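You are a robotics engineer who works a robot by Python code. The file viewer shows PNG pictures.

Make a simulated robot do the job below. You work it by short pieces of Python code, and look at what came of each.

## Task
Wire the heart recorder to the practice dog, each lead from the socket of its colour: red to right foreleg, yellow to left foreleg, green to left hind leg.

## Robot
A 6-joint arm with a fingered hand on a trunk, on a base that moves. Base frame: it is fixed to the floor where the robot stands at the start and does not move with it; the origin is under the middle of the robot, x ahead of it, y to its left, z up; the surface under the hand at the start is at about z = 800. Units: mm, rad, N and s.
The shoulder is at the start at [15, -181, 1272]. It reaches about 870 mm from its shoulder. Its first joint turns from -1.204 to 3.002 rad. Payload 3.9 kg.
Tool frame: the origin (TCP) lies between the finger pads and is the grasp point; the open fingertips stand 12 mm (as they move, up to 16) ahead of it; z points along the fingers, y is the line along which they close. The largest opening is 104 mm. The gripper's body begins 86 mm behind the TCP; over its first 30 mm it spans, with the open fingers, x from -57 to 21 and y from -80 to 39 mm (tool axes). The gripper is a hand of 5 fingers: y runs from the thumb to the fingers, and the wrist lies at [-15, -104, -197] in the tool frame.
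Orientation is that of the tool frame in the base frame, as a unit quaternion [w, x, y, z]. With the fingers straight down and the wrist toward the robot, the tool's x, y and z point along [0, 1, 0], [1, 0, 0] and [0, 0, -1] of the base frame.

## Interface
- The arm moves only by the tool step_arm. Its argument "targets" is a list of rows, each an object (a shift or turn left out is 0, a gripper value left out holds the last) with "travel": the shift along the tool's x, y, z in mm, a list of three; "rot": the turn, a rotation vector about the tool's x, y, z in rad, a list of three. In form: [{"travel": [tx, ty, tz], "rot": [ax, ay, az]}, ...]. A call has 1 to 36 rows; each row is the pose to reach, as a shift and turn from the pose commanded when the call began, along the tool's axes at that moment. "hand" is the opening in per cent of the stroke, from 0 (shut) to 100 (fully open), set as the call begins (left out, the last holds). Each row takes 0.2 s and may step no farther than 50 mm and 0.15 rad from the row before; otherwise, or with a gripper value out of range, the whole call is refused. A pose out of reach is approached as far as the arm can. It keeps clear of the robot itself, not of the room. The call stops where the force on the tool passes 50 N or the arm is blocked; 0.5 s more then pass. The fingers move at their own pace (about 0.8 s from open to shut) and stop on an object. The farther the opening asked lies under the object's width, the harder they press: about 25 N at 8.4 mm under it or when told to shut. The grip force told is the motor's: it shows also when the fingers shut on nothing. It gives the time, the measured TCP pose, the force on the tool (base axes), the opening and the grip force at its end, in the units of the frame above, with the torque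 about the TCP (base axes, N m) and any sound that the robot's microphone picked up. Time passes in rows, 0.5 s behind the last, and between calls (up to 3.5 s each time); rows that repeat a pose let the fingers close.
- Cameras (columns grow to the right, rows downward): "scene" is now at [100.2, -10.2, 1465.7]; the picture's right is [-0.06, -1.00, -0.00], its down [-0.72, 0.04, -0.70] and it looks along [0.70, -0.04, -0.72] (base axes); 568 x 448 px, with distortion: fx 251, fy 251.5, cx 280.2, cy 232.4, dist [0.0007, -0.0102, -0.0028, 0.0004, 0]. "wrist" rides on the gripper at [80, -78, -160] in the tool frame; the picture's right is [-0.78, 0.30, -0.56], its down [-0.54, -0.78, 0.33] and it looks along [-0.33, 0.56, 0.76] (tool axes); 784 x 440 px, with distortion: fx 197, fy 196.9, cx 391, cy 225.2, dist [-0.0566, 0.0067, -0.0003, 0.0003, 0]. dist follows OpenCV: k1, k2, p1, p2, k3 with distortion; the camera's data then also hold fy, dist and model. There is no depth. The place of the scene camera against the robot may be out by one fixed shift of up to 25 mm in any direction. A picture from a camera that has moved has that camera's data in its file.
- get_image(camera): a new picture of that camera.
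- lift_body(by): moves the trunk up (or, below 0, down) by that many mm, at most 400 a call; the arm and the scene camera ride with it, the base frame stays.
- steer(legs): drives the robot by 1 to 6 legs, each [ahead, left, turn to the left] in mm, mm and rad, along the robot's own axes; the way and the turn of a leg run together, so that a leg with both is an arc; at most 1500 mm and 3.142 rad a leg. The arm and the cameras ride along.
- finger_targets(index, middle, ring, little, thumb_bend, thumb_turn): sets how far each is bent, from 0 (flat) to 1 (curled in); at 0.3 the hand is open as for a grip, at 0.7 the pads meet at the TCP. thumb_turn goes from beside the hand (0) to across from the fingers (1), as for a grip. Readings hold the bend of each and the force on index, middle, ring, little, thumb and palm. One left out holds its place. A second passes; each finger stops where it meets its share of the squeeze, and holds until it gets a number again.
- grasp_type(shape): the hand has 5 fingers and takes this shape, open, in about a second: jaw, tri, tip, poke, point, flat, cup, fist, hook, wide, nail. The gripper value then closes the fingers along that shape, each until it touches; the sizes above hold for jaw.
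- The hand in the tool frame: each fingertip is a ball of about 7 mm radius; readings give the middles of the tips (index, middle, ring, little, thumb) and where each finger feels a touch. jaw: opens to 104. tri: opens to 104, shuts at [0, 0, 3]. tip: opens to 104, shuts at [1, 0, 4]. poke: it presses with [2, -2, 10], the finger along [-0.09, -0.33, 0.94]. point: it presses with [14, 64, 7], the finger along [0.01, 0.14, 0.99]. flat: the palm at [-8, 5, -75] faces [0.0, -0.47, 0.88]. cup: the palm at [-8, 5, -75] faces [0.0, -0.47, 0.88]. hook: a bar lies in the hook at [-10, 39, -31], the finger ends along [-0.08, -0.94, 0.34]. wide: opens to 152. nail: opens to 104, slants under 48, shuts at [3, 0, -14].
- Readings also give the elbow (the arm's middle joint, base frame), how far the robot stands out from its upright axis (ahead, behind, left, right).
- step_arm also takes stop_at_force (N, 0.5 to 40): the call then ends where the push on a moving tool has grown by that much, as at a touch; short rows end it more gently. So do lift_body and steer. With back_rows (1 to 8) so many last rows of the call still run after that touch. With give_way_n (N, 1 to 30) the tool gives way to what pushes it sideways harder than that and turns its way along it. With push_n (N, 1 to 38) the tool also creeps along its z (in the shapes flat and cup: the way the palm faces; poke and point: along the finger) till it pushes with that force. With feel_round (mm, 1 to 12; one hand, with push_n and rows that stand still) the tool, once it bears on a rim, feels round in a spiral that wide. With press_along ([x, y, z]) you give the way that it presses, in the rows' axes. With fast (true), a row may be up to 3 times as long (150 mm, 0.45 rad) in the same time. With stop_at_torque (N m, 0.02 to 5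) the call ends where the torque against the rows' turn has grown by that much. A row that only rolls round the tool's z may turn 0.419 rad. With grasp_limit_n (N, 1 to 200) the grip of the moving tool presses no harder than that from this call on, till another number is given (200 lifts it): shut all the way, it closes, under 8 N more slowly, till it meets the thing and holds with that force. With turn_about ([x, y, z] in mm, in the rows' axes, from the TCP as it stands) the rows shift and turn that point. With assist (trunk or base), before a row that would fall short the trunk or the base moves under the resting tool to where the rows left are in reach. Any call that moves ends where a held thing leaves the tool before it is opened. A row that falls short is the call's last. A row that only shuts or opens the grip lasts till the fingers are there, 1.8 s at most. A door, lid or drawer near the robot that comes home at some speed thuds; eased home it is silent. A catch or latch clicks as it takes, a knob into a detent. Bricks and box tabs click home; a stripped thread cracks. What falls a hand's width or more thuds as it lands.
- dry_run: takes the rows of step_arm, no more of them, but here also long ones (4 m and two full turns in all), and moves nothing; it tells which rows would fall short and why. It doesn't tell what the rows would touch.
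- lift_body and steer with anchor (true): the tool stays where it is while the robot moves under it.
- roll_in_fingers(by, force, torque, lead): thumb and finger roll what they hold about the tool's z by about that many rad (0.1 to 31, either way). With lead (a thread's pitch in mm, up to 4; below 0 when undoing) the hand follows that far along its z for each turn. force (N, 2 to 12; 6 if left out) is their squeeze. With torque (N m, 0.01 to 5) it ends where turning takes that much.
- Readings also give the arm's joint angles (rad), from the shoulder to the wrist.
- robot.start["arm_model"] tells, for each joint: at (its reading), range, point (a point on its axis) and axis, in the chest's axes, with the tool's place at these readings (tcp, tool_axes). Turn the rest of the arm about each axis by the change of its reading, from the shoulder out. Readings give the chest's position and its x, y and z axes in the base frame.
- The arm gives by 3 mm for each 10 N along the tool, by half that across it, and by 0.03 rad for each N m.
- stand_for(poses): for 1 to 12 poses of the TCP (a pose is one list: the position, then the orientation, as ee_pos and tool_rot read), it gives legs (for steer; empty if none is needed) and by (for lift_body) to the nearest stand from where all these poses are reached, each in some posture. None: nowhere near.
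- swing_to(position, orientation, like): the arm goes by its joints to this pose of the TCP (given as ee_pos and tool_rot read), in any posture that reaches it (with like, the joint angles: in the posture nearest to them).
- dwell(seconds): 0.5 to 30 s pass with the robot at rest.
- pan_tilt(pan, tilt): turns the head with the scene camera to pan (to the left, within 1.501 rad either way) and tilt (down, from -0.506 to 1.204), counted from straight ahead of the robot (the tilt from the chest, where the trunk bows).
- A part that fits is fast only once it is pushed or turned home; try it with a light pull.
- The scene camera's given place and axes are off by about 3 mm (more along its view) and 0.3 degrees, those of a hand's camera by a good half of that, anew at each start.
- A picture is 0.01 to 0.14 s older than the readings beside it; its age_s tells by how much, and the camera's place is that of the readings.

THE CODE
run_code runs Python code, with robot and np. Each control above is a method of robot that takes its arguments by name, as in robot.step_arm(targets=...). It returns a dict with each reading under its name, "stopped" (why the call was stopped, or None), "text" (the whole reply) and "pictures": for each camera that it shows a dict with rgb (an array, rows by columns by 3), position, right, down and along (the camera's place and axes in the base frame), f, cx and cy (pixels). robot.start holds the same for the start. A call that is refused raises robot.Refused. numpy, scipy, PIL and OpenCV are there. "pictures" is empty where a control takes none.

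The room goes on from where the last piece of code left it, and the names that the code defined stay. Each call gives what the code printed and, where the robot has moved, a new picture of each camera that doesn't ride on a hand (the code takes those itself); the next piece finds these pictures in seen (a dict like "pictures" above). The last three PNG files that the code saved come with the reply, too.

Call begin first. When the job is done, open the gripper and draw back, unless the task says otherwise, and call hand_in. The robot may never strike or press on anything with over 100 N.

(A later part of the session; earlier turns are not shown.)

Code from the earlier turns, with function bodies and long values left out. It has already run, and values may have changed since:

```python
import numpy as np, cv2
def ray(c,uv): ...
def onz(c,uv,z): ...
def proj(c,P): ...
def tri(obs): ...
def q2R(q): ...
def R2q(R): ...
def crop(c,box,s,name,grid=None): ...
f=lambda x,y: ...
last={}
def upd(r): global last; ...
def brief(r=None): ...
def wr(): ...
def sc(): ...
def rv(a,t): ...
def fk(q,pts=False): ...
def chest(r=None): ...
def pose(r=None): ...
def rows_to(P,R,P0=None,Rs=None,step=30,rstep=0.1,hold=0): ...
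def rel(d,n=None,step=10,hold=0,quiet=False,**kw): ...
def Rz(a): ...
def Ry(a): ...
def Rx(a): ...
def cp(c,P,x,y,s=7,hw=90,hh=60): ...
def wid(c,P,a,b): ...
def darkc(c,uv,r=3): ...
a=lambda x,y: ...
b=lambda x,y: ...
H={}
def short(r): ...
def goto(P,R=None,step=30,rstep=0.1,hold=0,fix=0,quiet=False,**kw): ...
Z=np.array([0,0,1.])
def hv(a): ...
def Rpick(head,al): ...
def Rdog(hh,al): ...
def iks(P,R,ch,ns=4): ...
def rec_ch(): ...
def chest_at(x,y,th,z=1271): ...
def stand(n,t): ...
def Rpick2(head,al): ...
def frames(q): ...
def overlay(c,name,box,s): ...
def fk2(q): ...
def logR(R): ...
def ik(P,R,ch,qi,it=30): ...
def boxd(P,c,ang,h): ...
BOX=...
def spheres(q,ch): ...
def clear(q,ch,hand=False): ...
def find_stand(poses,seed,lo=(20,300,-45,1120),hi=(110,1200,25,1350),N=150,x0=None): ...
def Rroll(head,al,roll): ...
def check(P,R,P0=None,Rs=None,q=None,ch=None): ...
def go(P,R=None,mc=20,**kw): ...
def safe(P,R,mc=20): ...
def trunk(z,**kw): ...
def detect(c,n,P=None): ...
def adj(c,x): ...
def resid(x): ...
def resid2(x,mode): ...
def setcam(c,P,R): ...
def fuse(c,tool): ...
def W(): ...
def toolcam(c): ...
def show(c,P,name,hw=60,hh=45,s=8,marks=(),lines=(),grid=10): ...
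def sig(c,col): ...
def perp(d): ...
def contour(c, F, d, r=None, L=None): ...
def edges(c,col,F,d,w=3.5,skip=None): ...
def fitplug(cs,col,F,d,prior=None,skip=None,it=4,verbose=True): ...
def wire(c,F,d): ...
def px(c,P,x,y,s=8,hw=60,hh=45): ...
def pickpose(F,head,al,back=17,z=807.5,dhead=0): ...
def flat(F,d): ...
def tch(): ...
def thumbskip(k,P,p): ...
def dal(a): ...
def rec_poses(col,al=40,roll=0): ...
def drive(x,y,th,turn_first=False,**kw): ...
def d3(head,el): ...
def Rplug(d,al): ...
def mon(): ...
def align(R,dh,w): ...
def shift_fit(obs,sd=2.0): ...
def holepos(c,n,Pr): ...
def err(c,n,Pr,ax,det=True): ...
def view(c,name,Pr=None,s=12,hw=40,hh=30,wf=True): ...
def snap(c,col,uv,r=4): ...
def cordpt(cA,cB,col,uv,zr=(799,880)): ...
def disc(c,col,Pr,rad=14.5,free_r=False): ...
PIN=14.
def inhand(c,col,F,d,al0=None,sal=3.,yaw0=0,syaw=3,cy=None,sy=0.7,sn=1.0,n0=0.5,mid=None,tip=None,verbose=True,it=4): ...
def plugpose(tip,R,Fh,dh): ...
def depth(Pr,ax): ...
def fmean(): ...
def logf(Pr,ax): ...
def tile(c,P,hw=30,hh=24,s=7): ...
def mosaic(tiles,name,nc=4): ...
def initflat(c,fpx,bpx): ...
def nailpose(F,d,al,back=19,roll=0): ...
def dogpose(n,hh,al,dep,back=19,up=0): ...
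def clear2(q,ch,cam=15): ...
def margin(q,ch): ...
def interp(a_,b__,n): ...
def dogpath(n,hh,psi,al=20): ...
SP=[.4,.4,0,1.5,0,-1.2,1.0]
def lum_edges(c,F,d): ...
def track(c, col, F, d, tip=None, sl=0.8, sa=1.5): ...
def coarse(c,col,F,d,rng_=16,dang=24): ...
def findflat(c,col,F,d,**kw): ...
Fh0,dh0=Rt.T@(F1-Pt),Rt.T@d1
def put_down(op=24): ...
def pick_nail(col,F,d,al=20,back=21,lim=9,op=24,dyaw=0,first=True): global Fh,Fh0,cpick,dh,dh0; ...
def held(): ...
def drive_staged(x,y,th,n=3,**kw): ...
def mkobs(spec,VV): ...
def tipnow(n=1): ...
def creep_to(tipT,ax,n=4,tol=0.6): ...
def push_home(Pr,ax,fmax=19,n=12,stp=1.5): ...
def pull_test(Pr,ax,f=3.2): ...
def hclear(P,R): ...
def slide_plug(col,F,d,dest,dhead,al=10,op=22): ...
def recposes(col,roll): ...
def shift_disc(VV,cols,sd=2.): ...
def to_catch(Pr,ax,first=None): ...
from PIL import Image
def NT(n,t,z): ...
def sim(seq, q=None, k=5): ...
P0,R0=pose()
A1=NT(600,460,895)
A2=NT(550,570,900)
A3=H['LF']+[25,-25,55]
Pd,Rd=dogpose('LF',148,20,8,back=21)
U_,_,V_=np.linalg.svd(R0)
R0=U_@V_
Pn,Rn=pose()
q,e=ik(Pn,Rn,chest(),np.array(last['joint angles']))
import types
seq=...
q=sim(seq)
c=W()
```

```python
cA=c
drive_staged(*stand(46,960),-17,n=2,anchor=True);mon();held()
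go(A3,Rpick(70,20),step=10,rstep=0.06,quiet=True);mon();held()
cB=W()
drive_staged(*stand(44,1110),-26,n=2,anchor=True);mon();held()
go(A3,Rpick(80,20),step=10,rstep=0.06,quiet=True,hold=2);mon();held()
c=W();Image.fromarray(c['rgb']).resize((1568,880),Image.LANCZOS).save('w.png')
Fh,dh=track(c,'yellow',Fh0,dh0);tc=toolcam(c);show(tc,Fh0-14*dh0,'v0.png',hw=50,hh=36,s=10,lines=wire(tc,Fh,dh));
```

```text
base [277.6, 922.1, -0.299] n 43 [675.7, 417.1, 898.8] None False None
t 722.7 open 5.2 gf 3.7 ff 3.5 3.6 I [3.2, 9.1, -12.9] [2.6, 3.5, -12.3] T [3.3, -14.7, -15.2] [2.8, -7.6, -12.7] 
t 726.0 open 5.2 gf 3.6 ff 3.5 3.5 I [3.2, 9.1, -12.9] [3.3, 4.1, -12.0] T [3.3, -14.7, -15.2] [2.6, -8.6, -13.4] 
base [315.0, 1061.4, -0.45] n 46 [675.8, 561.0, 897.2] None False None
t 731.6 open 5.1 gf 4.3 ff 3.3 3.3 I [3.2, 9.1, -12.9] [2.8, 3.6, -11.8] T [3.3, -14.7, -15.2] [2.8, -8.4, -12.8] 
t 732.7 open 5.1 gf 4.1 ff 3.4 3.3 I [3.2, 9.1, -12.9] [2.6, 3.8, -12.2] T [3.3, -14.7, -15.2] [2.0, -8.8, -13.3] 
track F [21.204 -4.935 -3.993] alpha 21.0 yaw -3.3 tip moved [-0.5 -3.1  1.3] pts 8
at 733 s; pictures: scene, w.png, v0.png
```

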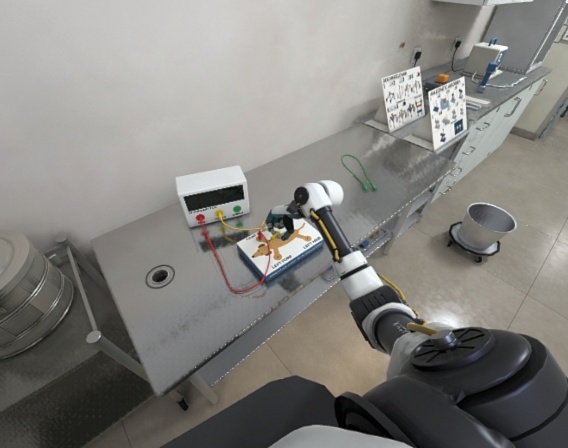

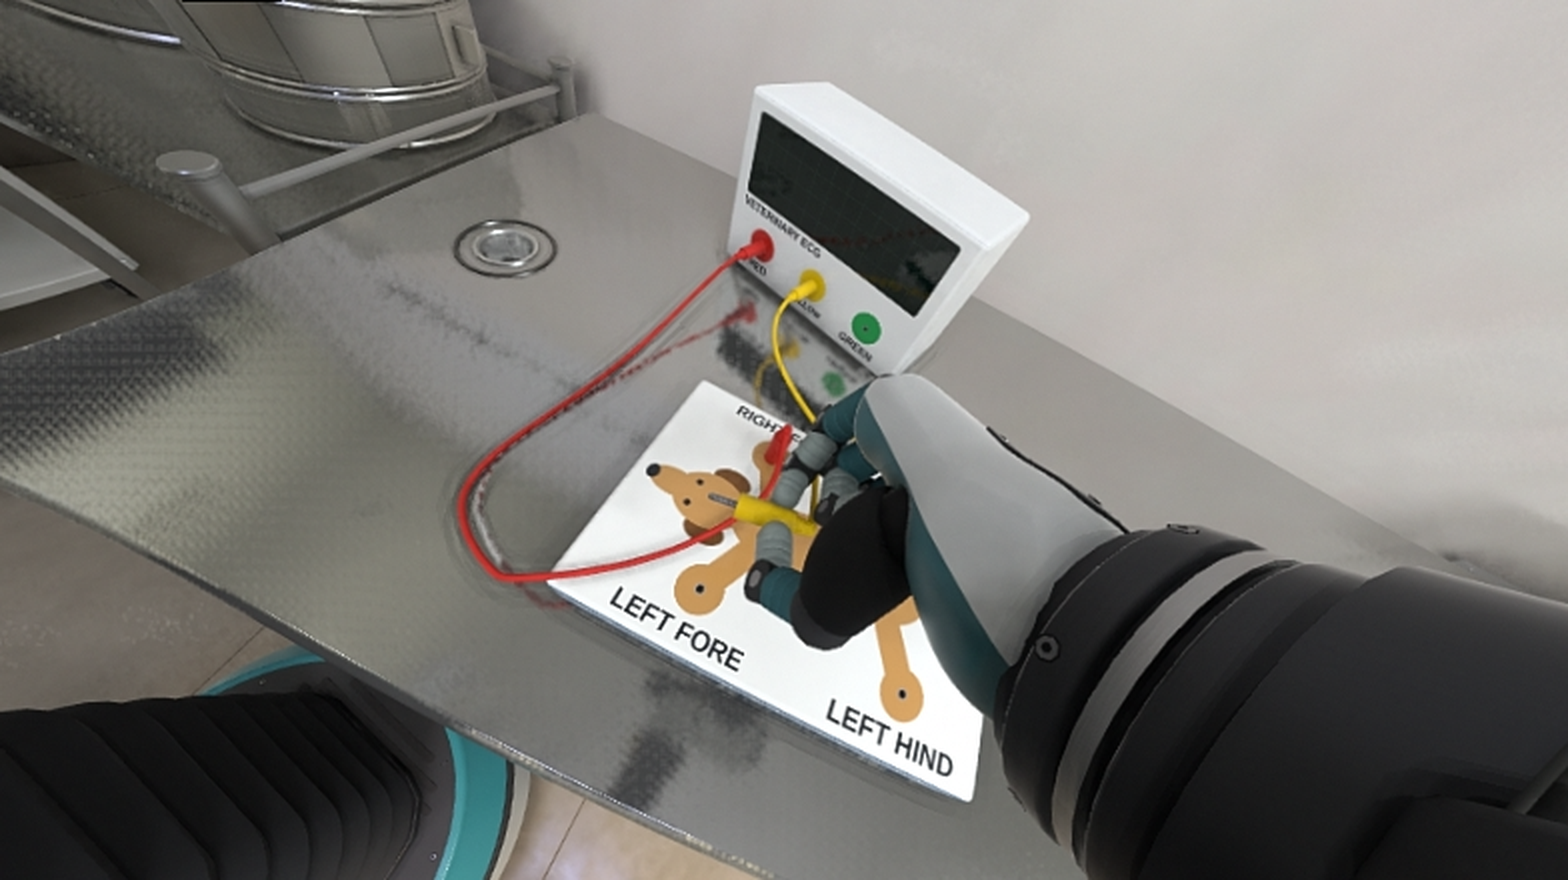

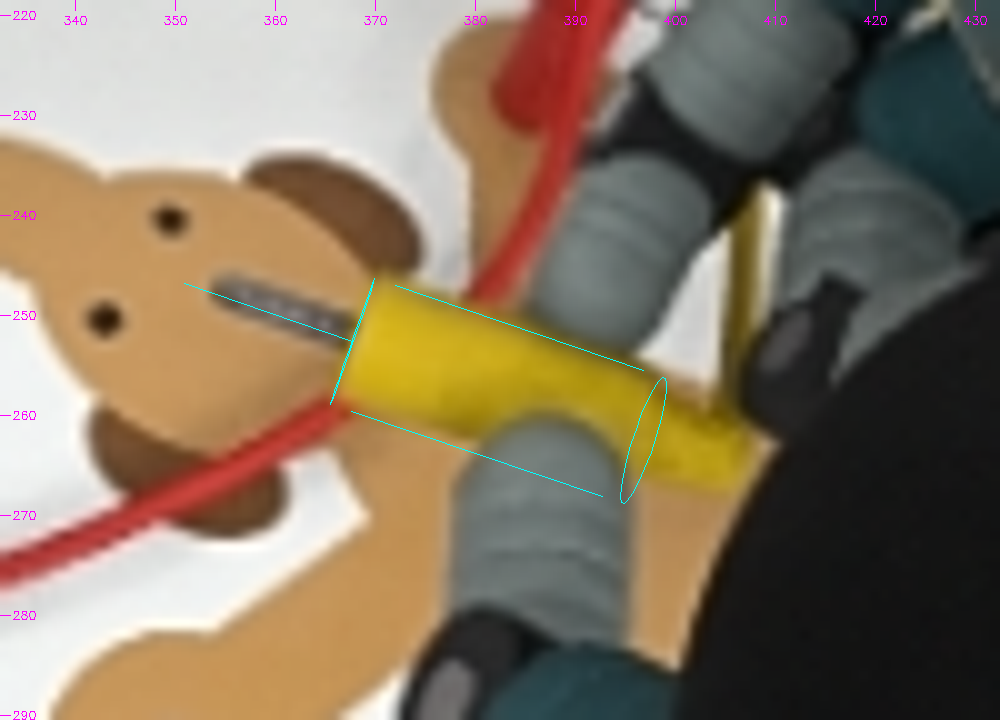

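```python
cC=c
Fh,dh=track(c,'yellow',Fh0,dh0,tip=np.array([353.6,247.2]));tc=toolcam(c);t1=show(tc,Fh0-14*dh0,'v0.png',hw=40,hh=30,s=10,lines=wire(tc,Fh,dh))
Fg=np.array([21.634,-3.317,-4.557]);a_,y_=np.radians([20.3,-1.8]);dg=np.array([np.cos(a_)*np.cos(y_),np.sin(y_),np.sin(a_)*np.cos(y_)])
t2=show(tc,Fh0-14*dh0,'v0.png',hw=40,hh=30,s=10,lines=wire(tc,Fg,dg))
t3=show(c,H['LF'],'v0.png',hw=40,hh=30,s=10,marks=[H['LF']]);t4=show(c,H['LH'],'v0.png',hw=40,hh=30,s=10,marks=[H['LH']])
mosaic([t1,t2,t3,t4],'v0.png',2)
```

```text
track F [22.778 -4.731 -3.519] alpha 20.8 yaw -2.7 tip moved [ 1.1 -2.7  1.7] pts 6
at 733 s; pictures: v0.png
```

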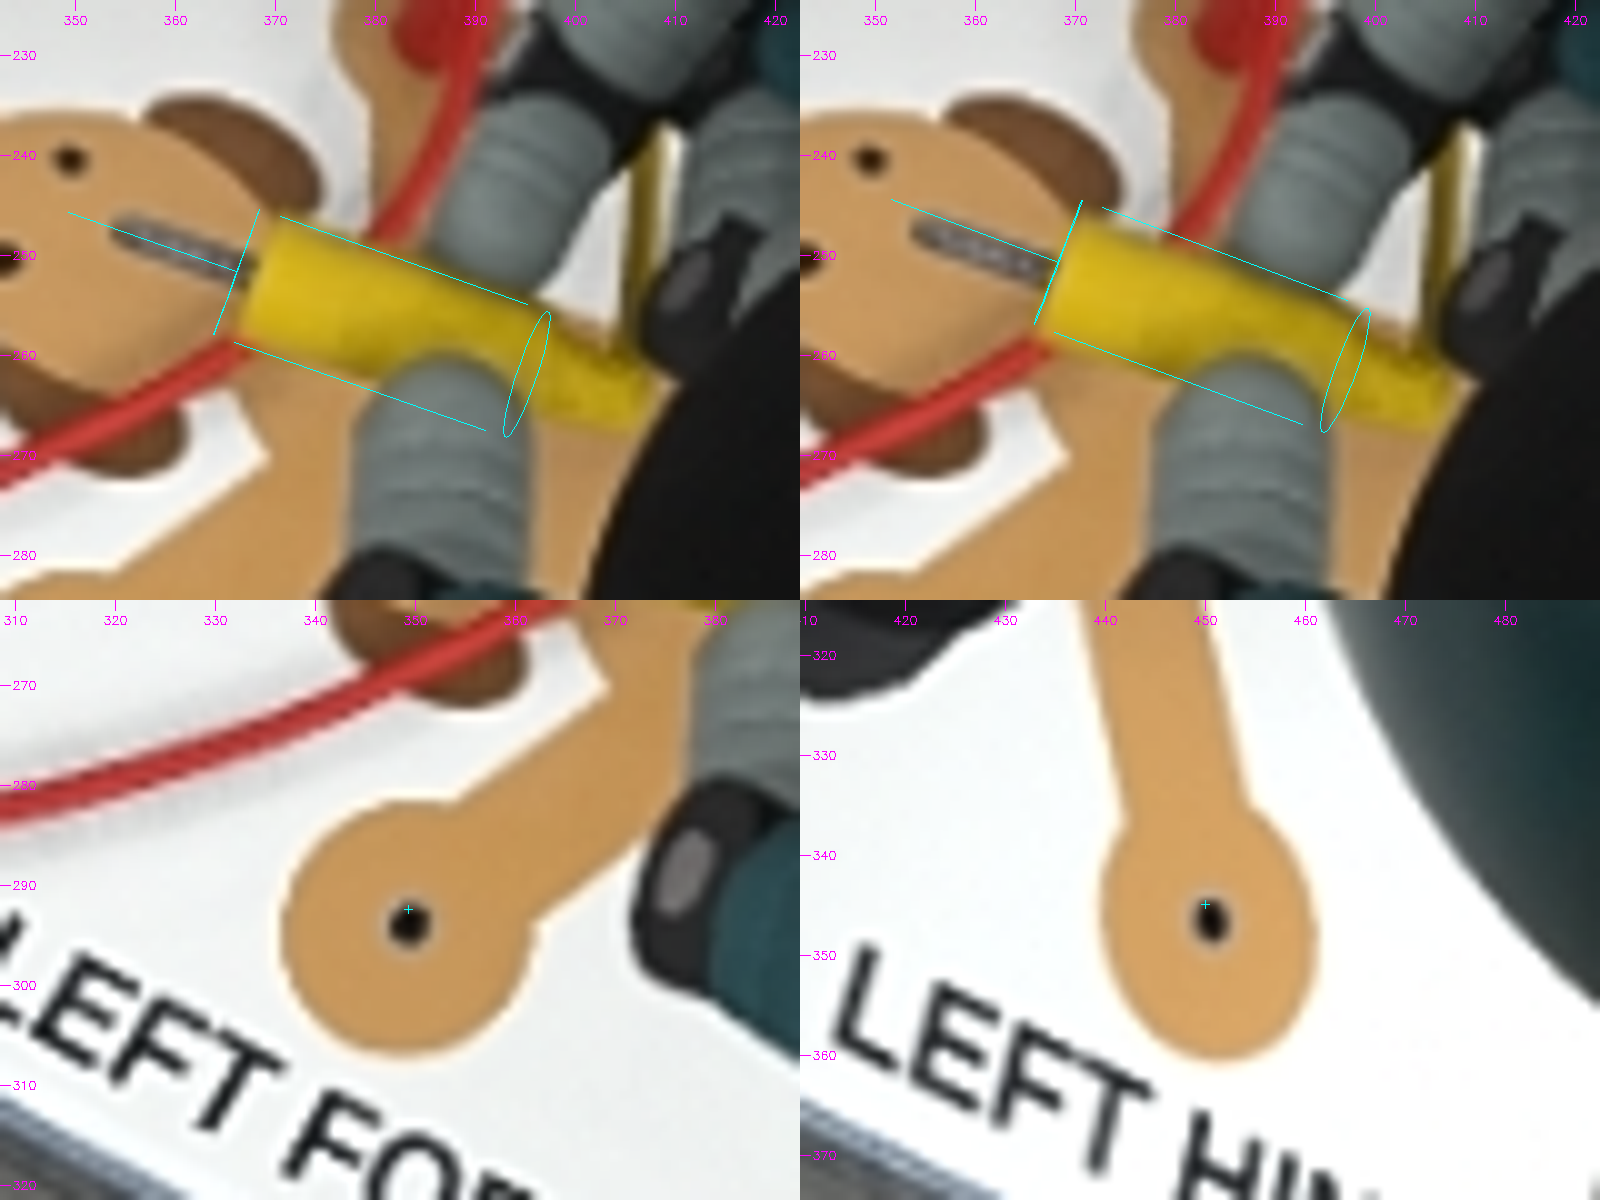

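```python
def sig(c,col):
    a=c['rgb'].astype(float);R,G,B=a[...,0],a[...,1],a[...,2]
    if col=='yellow2': return np.clip(1.3*((G-B)-1.2*(R-G)),0,None)
    return dict(red=R-(G+B)/2,yellow=(R+G)/2-B,green=G-(R+B)/2)[col]
T_=[]
for cc in (cA,cB,cC):
    Fh,dh=track(cc,'yellow2',Fh0,dh0);tc=toolcam(cc);T_.append(show(tc,Fh0-14*dh0,'v0.png',hw=40,hh=30,s=10,lines=wire(tc,Fh,dh)))
Rd=align(Rdog(148,20),dh,-Z);Pd=plugpose(H['LF']+24*Z,Rd,Fh,dh);print(Pd,hclear(plugpose(H['LF']-14*Z,Rd,Fh,dh),Rd))
path=interp(pose(),(Pd,Rd),4);VV=[cC]
for P_,R_ in path[1:]:
    go(P_,R_,step=10,rstep=0.06,quiet=True,hold=2);mon();held();VV.append(W())
c=VV[-1];Fh,dh=track(c,'yellow2',Fh0,dh0);tc=toolcam(c);T_.append(show(tc,Fh0-14*dh0,'v0.png',hw=40,hh=30,s=10,lines=wire(tc,Fh,dh)));mosaic(T_,'v0.png',2)
mosaic([v['rgb'] for v in VV[1:]],'w.png',2)
```

```text
track F [21.597 -3.919 -4.254] alpha 20.8 yaw -2.8 tip moved [-0.1 -1.9  1. ] pts 16
track F [21.559 -4.219 -4.15 ] alpha 20.8 yaw -3.0 tip moved [-0.2 -2.3  1.1] pts 17
track F [21.751 -4.335 -4.021] alpha 20.7 yaw -2.7 tip moved [ 0.  -2.3  1.2] pts 17
[662.231 583.147 900.463] {'table': (56, 1), 'rec': (248, 0), 'dog': (11, 10), 'pRF': (65, 0), 'pR': (273, 0), 'pY': (235, 0)}
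t 734.8 open 5.1 gf 4.1 ff 3.4 3.4 I [3.2, 9.1, -12.9] [2.6, 4.5, -12.4] T [3.3, -14.7, -15.2] [2.3, -8.1, -12.9] 
t 736.9 open 5.1 gf 4.0 ff 3.3 3.4 I [3.2, 9.1, -12.9] [3.0, 3.8, -12.2] T [3.3, -14.7, -15.2] [1.8, -7.8, -13.0] 
t 739.0 open 5.1 gf 4.1 ff 3.4 3.4 I [3.2, 9.1, -12.9] [2.7, 3.5, -12.0] T [3.3, -14.7, -15.2] [2.3, -8.3, -13.2] 
t 741.1 open 5.1 gf 4.0 ff 3.3 3.3 I [3.2, 9.1, -12.9] [3.5, 4.4, -11.3] T [3.3, -14.7, -15.2] [1.6, -7.8, -12.9] 
track F [21.246 -4.167 -4.278] alpha 19.7 yaw -0.2 tip moved [-0.4 -1.5  0.7] pts 13
at 741 s; pictures: scene, v0.png, w.png
```

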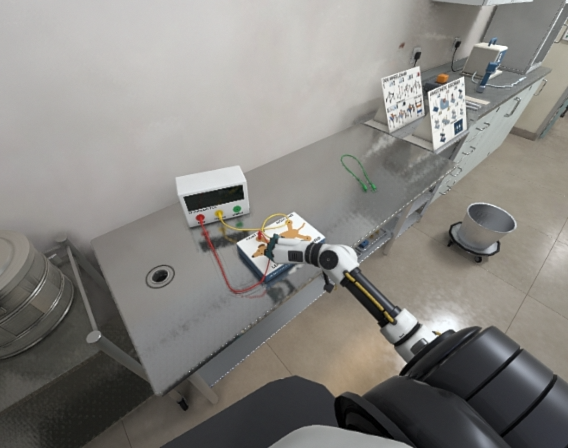

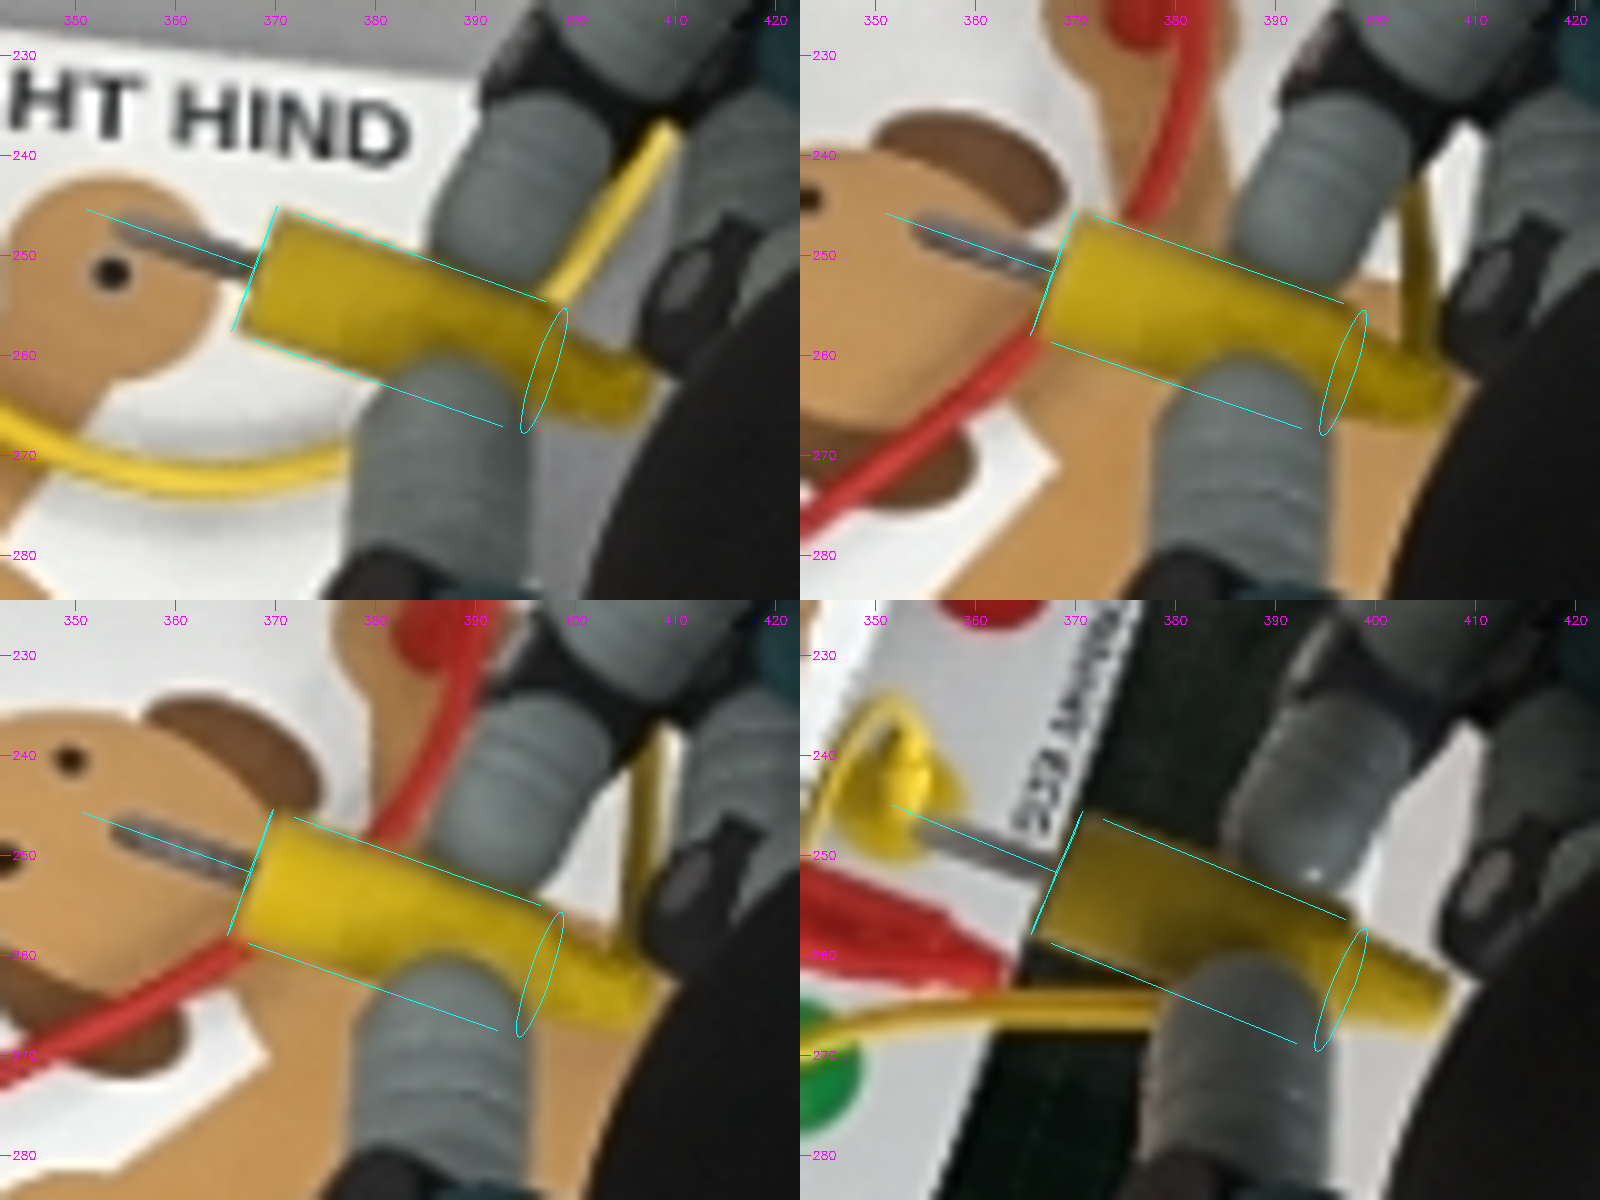

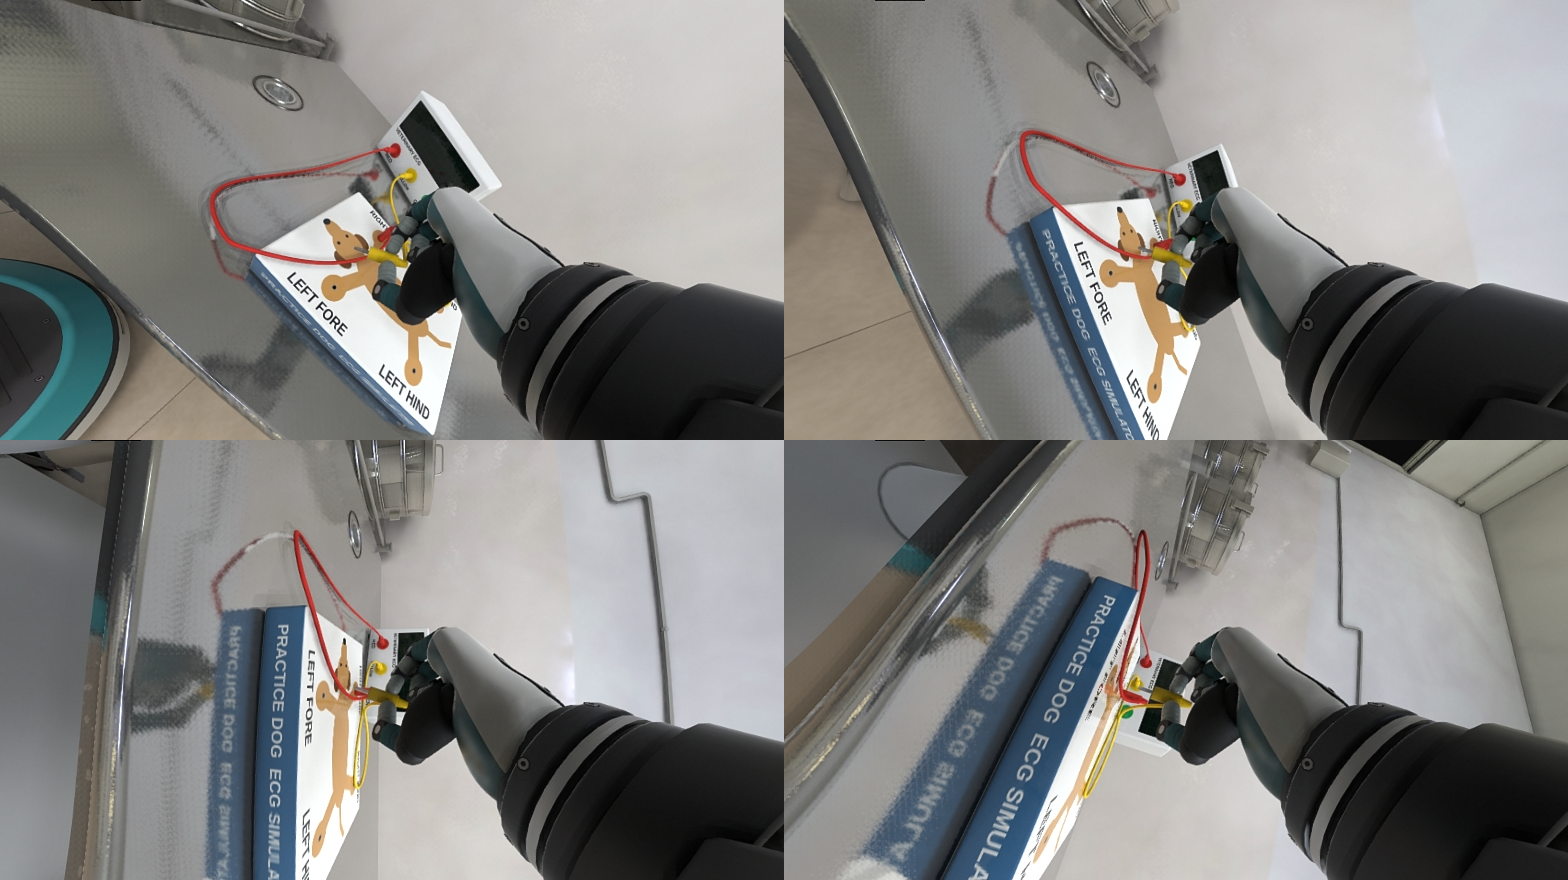

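```python
Fh,dh=track(cC,'yellow2',Fh0,dh0)
obs=mkobs({0:'LF LH',1:'LF LH',2:'LF LH',3:'LF'},VV)
sh=shift_fit(obs);sh1=shift_fit([o for o in obs if o[1]=='LF'])
Hd=H['LF']+(sh+sh1)/2;print(Hd)
T_=[show(VV[i],Hd,'v0.png',hw=20,hh=15,s=20,marks=[Hd]) for i in range(5)]
c=creep_to(Hd+4*Z,-Z);mon();print(pose()[1]@dh)
Pt,Rt=c['tool'];T_.append(show(c,Hd+5*Z,'v0.png',hw=20,hh=15,s=20,marks=[Hd],lines=wire(c,Pt+Rt@Fh,Rt@dh)));mosaic(T_,'v0.png',3)
```

```text
track F [21.751 -4.335 -4.021] alpha 20.7 yaw -2.7 tip moved [ 0.  -2.3  1.2] pts 17
shift [-0.995  0.115  0.214] res [-0.4 -0.7 -0.6 -0.6 -0.1  0.  -0.5  0.   0.4  0.4  0.1  0.7  0.1  0.4]
shift [-0.884  0.182 -0.043] res [-0.4 -0.8 -0.3 -0.   0.2  0.3 -0.1  0.3]
[649.763 586.461 843.439]
residual [-0.9  0.3  1.5]
t 745.9 open 5.1 gf 4.0 ff 3.3 3.5 I [3.2, 9.1, -12.9] [2.9, 3.9, -11.8] T [3.3, -14.7, -15.2] [2.2, -8.2, -12.8] 
[-0.003  0.005 -1.   ]
at 746 s; pictures: scene
```

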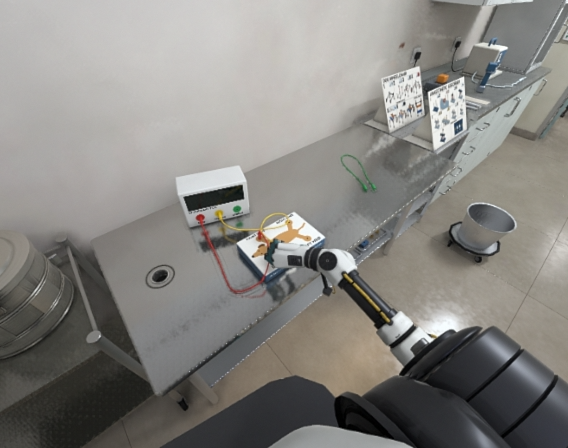

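```python
mosaic([cv2.resize(t,(520,390),interpolation=cv2.INTER_AREA) for t in T_],'v1.png',3)
for i in range(3):
    t,c=tipnow();print((Hd-t).round(2),(Hd-(pose()[0]+pose()[1]@(Fh+PIN*dh))).round(2))
```

```text
[-0.88  0.34 -2.46] [-1.22  2.22 -3.1 ]
[-0.88  0.34 -2.46] [-1.22  2.22 -3.1 ]
[-0.88  0.34 -2.46] [-1.22  2.22 -3.1 ]
at 746 s; pictures: v1.png
```

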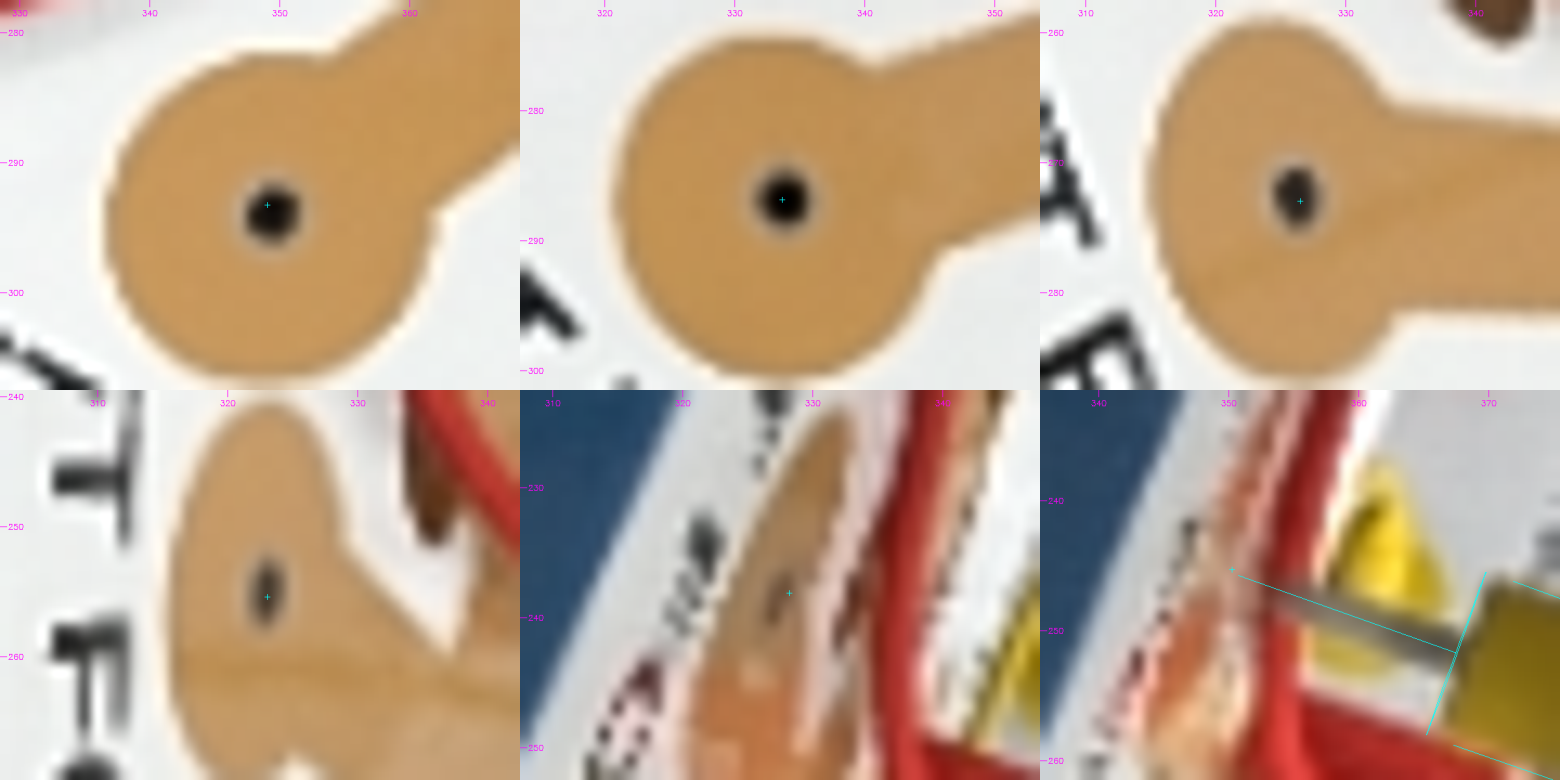

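```python
rel([-0.8,0.3,1.0],hold=3,quiet=True)
t,c=tipnow();print((Hd-t).round(2))
rel(-11*Z,step=0.6,stop_at_force=2);logf(Hd,-Z);mon()
t,c=tipnow();print((Hd-t).round(2))
Pt,Rt=c['tool'];show(c,Hd+12*Z,'v1.png',hw=40,hh=30,s=12,marks=[Hd],lines=wire(c,Pt+Rt@Fh,Rt@dh));
```

```text
[ 0.35 -0.11 -4.19]
t 751.4 stop: stopped in row 19: the force on the tool changed by as much as was asked; the commanded pose now lies on the row's line, as far along as the tool got pos [660.9, 584.4, 871.3] x [-0.28   0.228 -0.933] z [ 0.801 -0.48  -0.357] F [0.0, 0.3, 1.7] T [-0.04, 0.01, 0.01] open 4.2 gf 4.6 ff [5.0, 0.0, 0.0, 0.0, 5.0, 0.0] q [-0.084, 0.538, 0.0, 1.812, 1.424, -0.581, -2.227]
    ['touch: [[2.9, 3.5, -10.7], -, -, -, [3.7, -8.3, -12.0]]', "joints allow a turn about the tool's z of: [0.698, -1.571]", "stopped in row 19: the force on the tool changed by as much as was asked; the commanded pose now lies on the row's line, as far along as the tool got"]
depth 5.2 Fax 1.7 Flat [0.  0.3 0. ] T [-0.04, 0.01, 0.01] ff [5.0, 0.0, 0.0, 0.0, 5.0, 0.0] gf 4.6 open 4.2  stopped in row 19: the force on the tool
t 751.4 open 4.2 gf 4.6 ff 5.0 5.0 I [4.0, 7.6, -12.7] [2.9, 3.5, -10.7] T [3.7, -12.7, -15.2] [3.7, -8.3, -12.0] stopped in row 19: the force on the tool changed by as much as was asked; the commanded pose now lies on the row's line, as far along as the tool got
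[ 1.54 -1.03  5.36]
at 751 s; pictures: scene, v1.png
```

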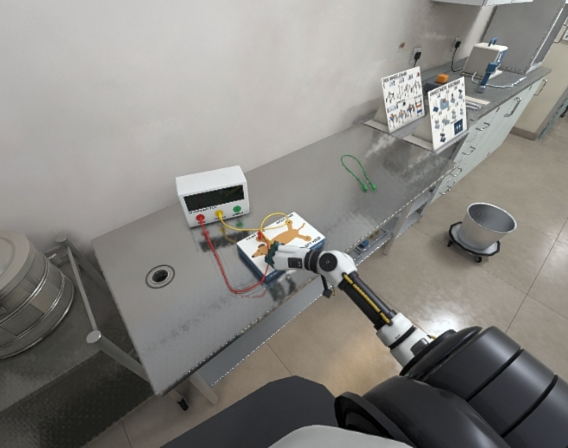

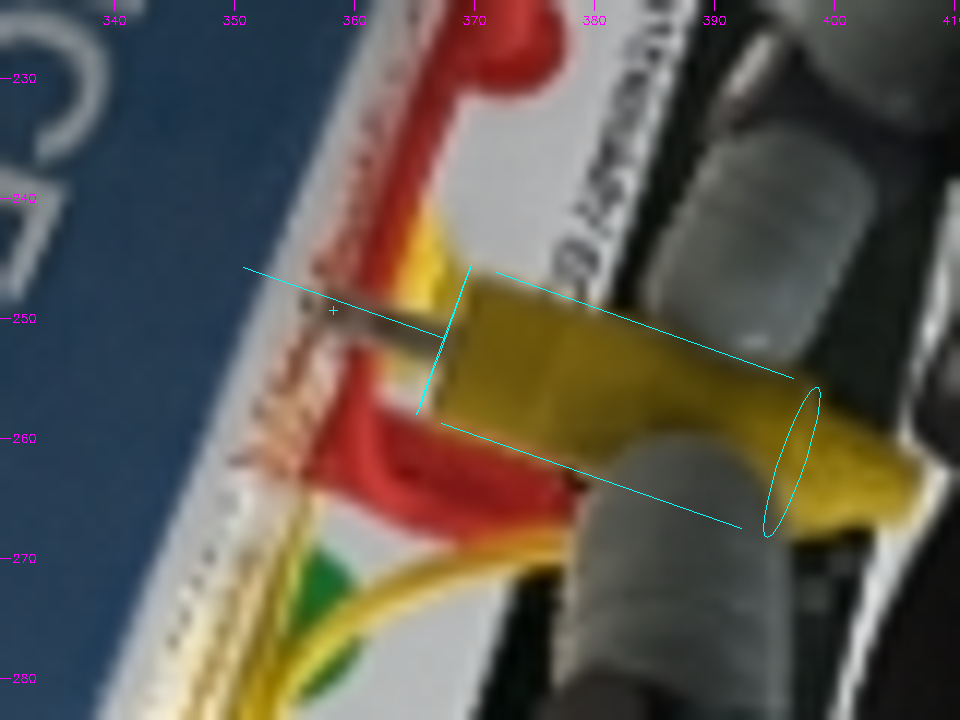

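```python
to_catch(Hd,-Z,first=np.array([0.7,-0.5,0]));mon()
upd(robot.step_arm(targets=[{}]*5,hand=0,grasp_limit_n=20));mon();held()
ok=push_home(Hd,-Z)
c=W();Pt,Rt=c['tool'];show(c,Hd+14*Z,'v1.png',hw=40,hh=30,s=12,marks=[Hd]);
```

```text
depth 6.3 Fax 2.5 Flat [-0.5 -0.2  0. ] T [-0.01, 0.06, -0.03] ff [8.1, 0.1, 0.0, 0.0, 8.4, 0.0] gf 9.0 open 4.3  
depth 6.4 Fax 4.7 Flat [0.2 0.4 0. ] T [0.05, 0.06, -0.02] ff [8.8, 0.0, 0.0, 0.0, 8.0, 0.0] gf 9.4 open 4.5  
t 754.0 open 4.5 gf 9.4 ff 8.8 8.0 I [4.0, 8.0, -13.0] [4.9, 3.1, -10.5] T [1.9, -13.0, -15.4] [4.6, -7.9, -11.1] 
t 755.1 open 3.4 gf 19.8 ff 17.9 19.0 I [4.1, 7.4, -12.9] [3.1, 4.0, -10.4] T [1.9, -13.0, -15.4] [5.0, -8.1, -10.1] 
depth 8.3 Fax 3.0 Flat [-1.6 -1.   0. ] T [-0.01, 0.07, 0.04] ff [18.0, 0.1, 0.0, 0.0, 18.9, 0.0] gf 20.1 open 3.4  
depth 8.6 Fax 4.3 Flat [-2.2 -1.1  0. ] T [0.02, 0.11, 0.04] ff [18.3, 0.0, 0.0, 0.0, 19.1, 0.0] gf 19.8 open 3.4  
depth 10.4 Fax 5.8 Flat [-1.2 -1.3  0. ] T [-0.01, 0.07, -0.01] ff [18.7, 0.0, 0.1, 0.1, 19.6, 0.0] gf 19.9 open 3.4  
depth 10.7 Fax 7.0 Flat [-2.7 -1.5  0. ] T [-0.05, 0.11, -0.01] ff [18.6, 0.0, 0.0, 0.0, 20.5, 0.0] gf 20.6 open 4.0  
depth 10.7 Fax 9.0 Flat [-2.2 -1.4  0. ] T [-0.02, 0.14, -0.01] ff [18.6, 0.0, 0.0, 0.0, 19.6, 0.1] gf 19.9 open 4.0  
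depth 11.0 Fax 10.2 Flat [-2.6 -1.4  0. ] T [-0.02, 0.12, -0.01] ff [18.8, 0.1, 0.0, 0.0, 20.3, 0.0] gf 19.8 open 4.1  
depth 13.2 Fax 9.7 Flat [-2.4 -1.4  0. ] T [-0.02, 0.11, 0.0] ff [18.6, 0.1, 0.0, 0.1, 19.6, 0.0] gf 20.0 open 4.0  
depth 15.8 Fax 8.8 Flat [-2.9 -1.7  0. ] T [0.0, 0.12, 0.02] ff [18.6, 0.0, 0.1, 0.0, 20.5, 0.0] gf 20.0 open 4.0 snap 
depth 16.6 Fax 10.0 Flat [-2.6 -1.3  0. ] T [-0.04, 0.13, 0.04] ff [18.8, 0.1, 0.1, 0.0, 20.1, 0.1] gf 19.4 open 4.0  
depth 16.7 Fax 13.2 Flat [-3.2 -1.3  0. ] T [-0.01, 0.14, 0.05] ff [18.9, 0.0, 0.1, 0.0, 21.9, 0.1] gf 19.4 open 4.0  
snapped True [4.1, 7.4, -12.9] [1.9, -13.0, -15.4]
at 767 s; pictures: scene, v1.png
```

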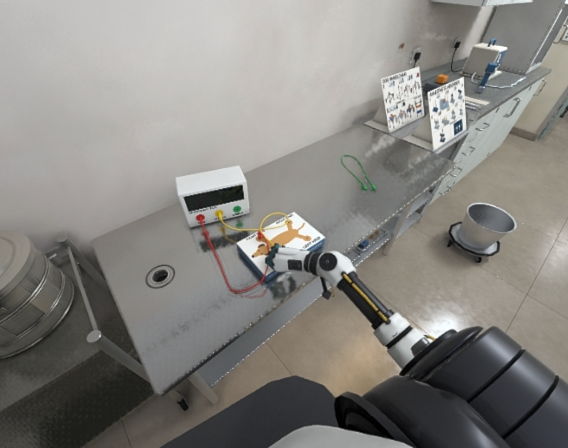

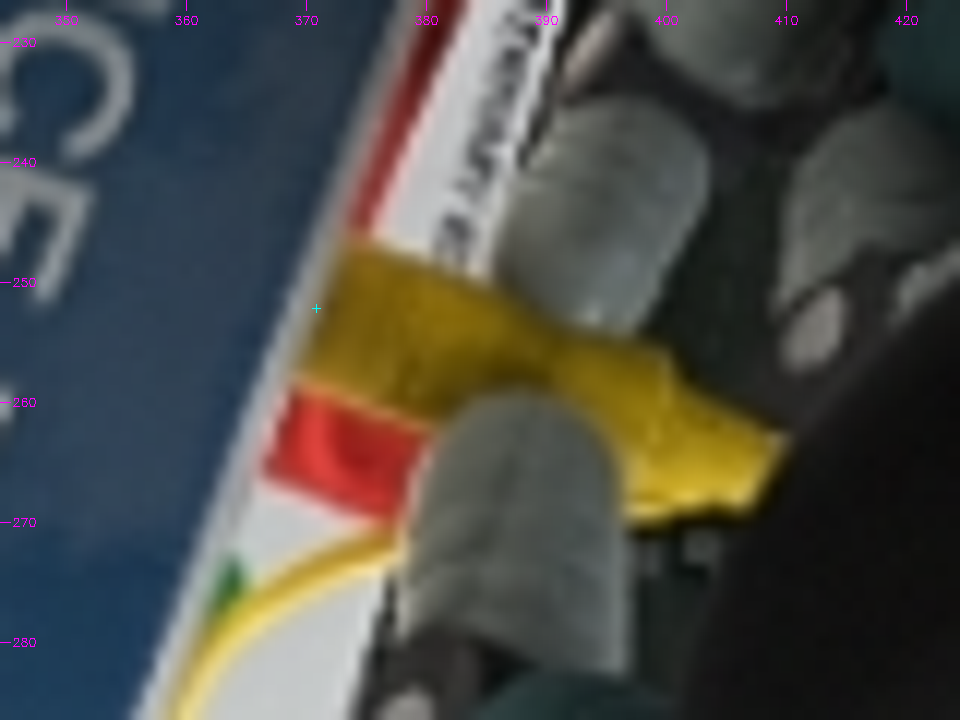

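```python
pull_test(Hd,-Z)
upd(robot.step_arm(targets=[{}]*6,hand=34));mon()
Pt,Rt=pose();rel(-35*Rt[:,2]+6*Z,step=6,stop_at_force=4,quiet=True);rel([0,0,50],step=10,quiet=True,stop_at_force=4)
BOX['pLF']=(Hd+19*Z,0,np.array([7,7,21]));H['LF']=Hd.copy()
c=W();Image.fromarray(c['rgb']).resize((1568,880),Image.LANCZOS).save('w.png');brief()
```

```text
depth 14.4 Fax -5.2 Flat [-1.8  0.4  0. ] T [-0.1, -0.02, 0.01] ff [19.2, 0.0, 0.0, 0.0, 20.8, 0.1] gf 20.5 open 3.4  
t 777.6 open 35.6 gf 0.1 ff 0.1 0.1 I [1.8, 24.5, -13.3] None T [1.7, -26.2, -15.4] None 
t 782.2 stop: None pos [633.9, 600.1, 930.7] x [-0.28   0.228 -0.933] z [ 0.801 -0.48  -0.357] F [0.6, -0.7, 0.1] T [-0.01, -0.02, -0.01] open 35.8 gf 0.1 ff [0.0, 0.0, 0.0, 0.1, 0.0, 0.0] q [-0.222, 0.686, 0.0, 2.063, 1.255, -0.49, -1.906]
    ["joints allow a turn about the tool's z of: [0.349, -1.571]"]
at 782 s; pictures: scene, w.png
```

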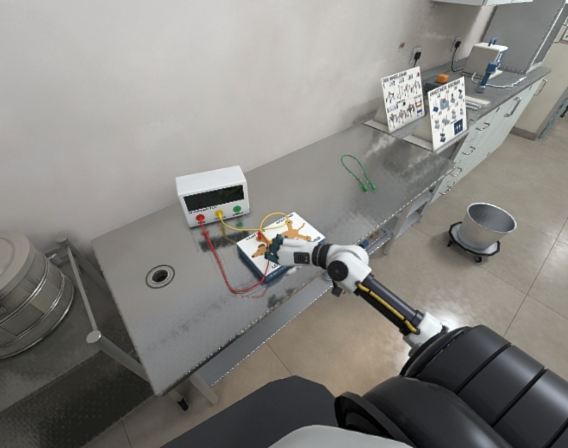

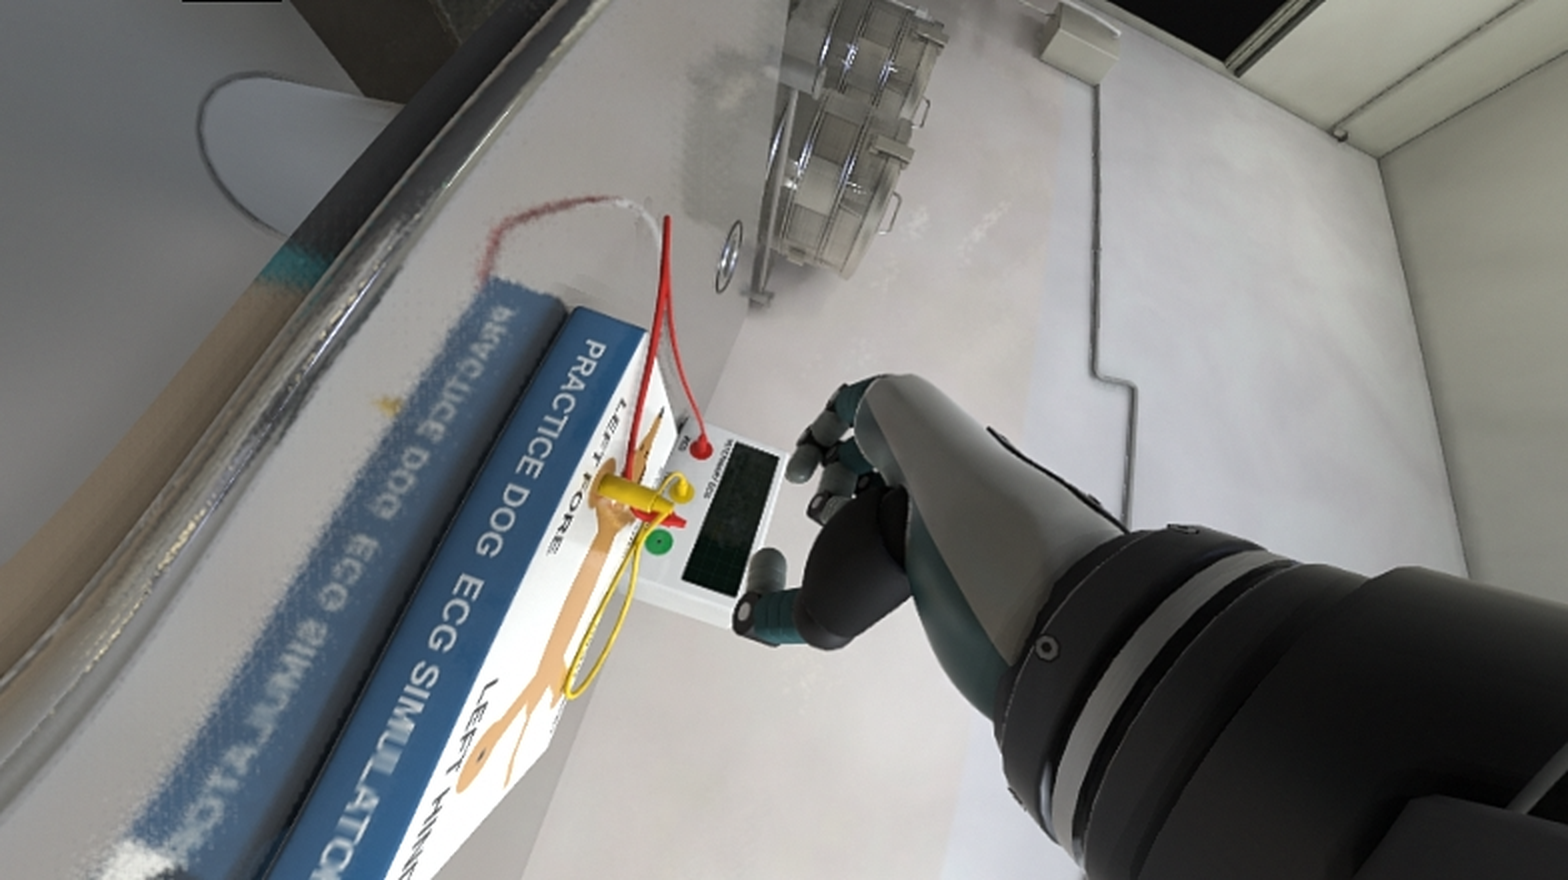

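```python
for P_,R_ in interp(pose(),(np.array([680,530,960.]),Rpick(70,20)),3)[1:]: go(P_,R_,quiet=True)
brief()
c=W();Image.fromarray(c['rgb']).resize((1568,880),Image.LANCZOS).save('w.png')
G1=np.array([570,30,806.]);G2=np.array([540,4,806.]);GD=np.r_[stand(640,260),806]
ps=[(G1+[0,0,70],Rpick(131,10)),pickpose(G1,131,10,back=15,z=808.5),pickpose((G1+GD)/2,100,10,back=15,z=812),pickpose(GD,70,10,back=15,z=808.5),nailpose(GD,hv(70),20,21)]
bG=find_stand(ps,SP,lo=(40,200,-30,1150),hi=(80,750,30,1320),N=200)
```

```text
t 787.9 stop: None pos [681.3, 529.9, 961.1] x [0.322 0.882 0.345] z [ 0.123  0.322 -0.939] F [0.2, 0.4, -0.3] T [-0.03, 0.02, 0.02] open 35.8 gf 0.0 ff [0.0, 0.1, 0.0, 0.0, 0.0, 0.1] q [0.494, 0.506, 0.0, 1.604, 0.843, -1.424, 0.101]
    ["joints allow a turn about the tool's z of: [1.745, -1.222]"]
margin 1.30 n,t,th,z [  48.  531.   -2. 1306.] xy [176. 503.]
      [ 0.21  0.89  1.33  1.49 -1.36 -0.93] (143, 'table', 13)
      [ 0.39  0.73  0.97  1.34 -1.38 -1.18] (79, 'table', 13)
      [ 0.21  0.67  1.31  1.08 -1.03 -0.44] (82, 'table', 13)
      [ 0.23  0.43  1.36  0.42 -0.94  0.28] (79, 'table', 13)
      [ 0.24  0.49  1.25  0.71 -0.83  0.18] (52, 'table', 13)
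at 788 s; pictures: scene, w.png
```

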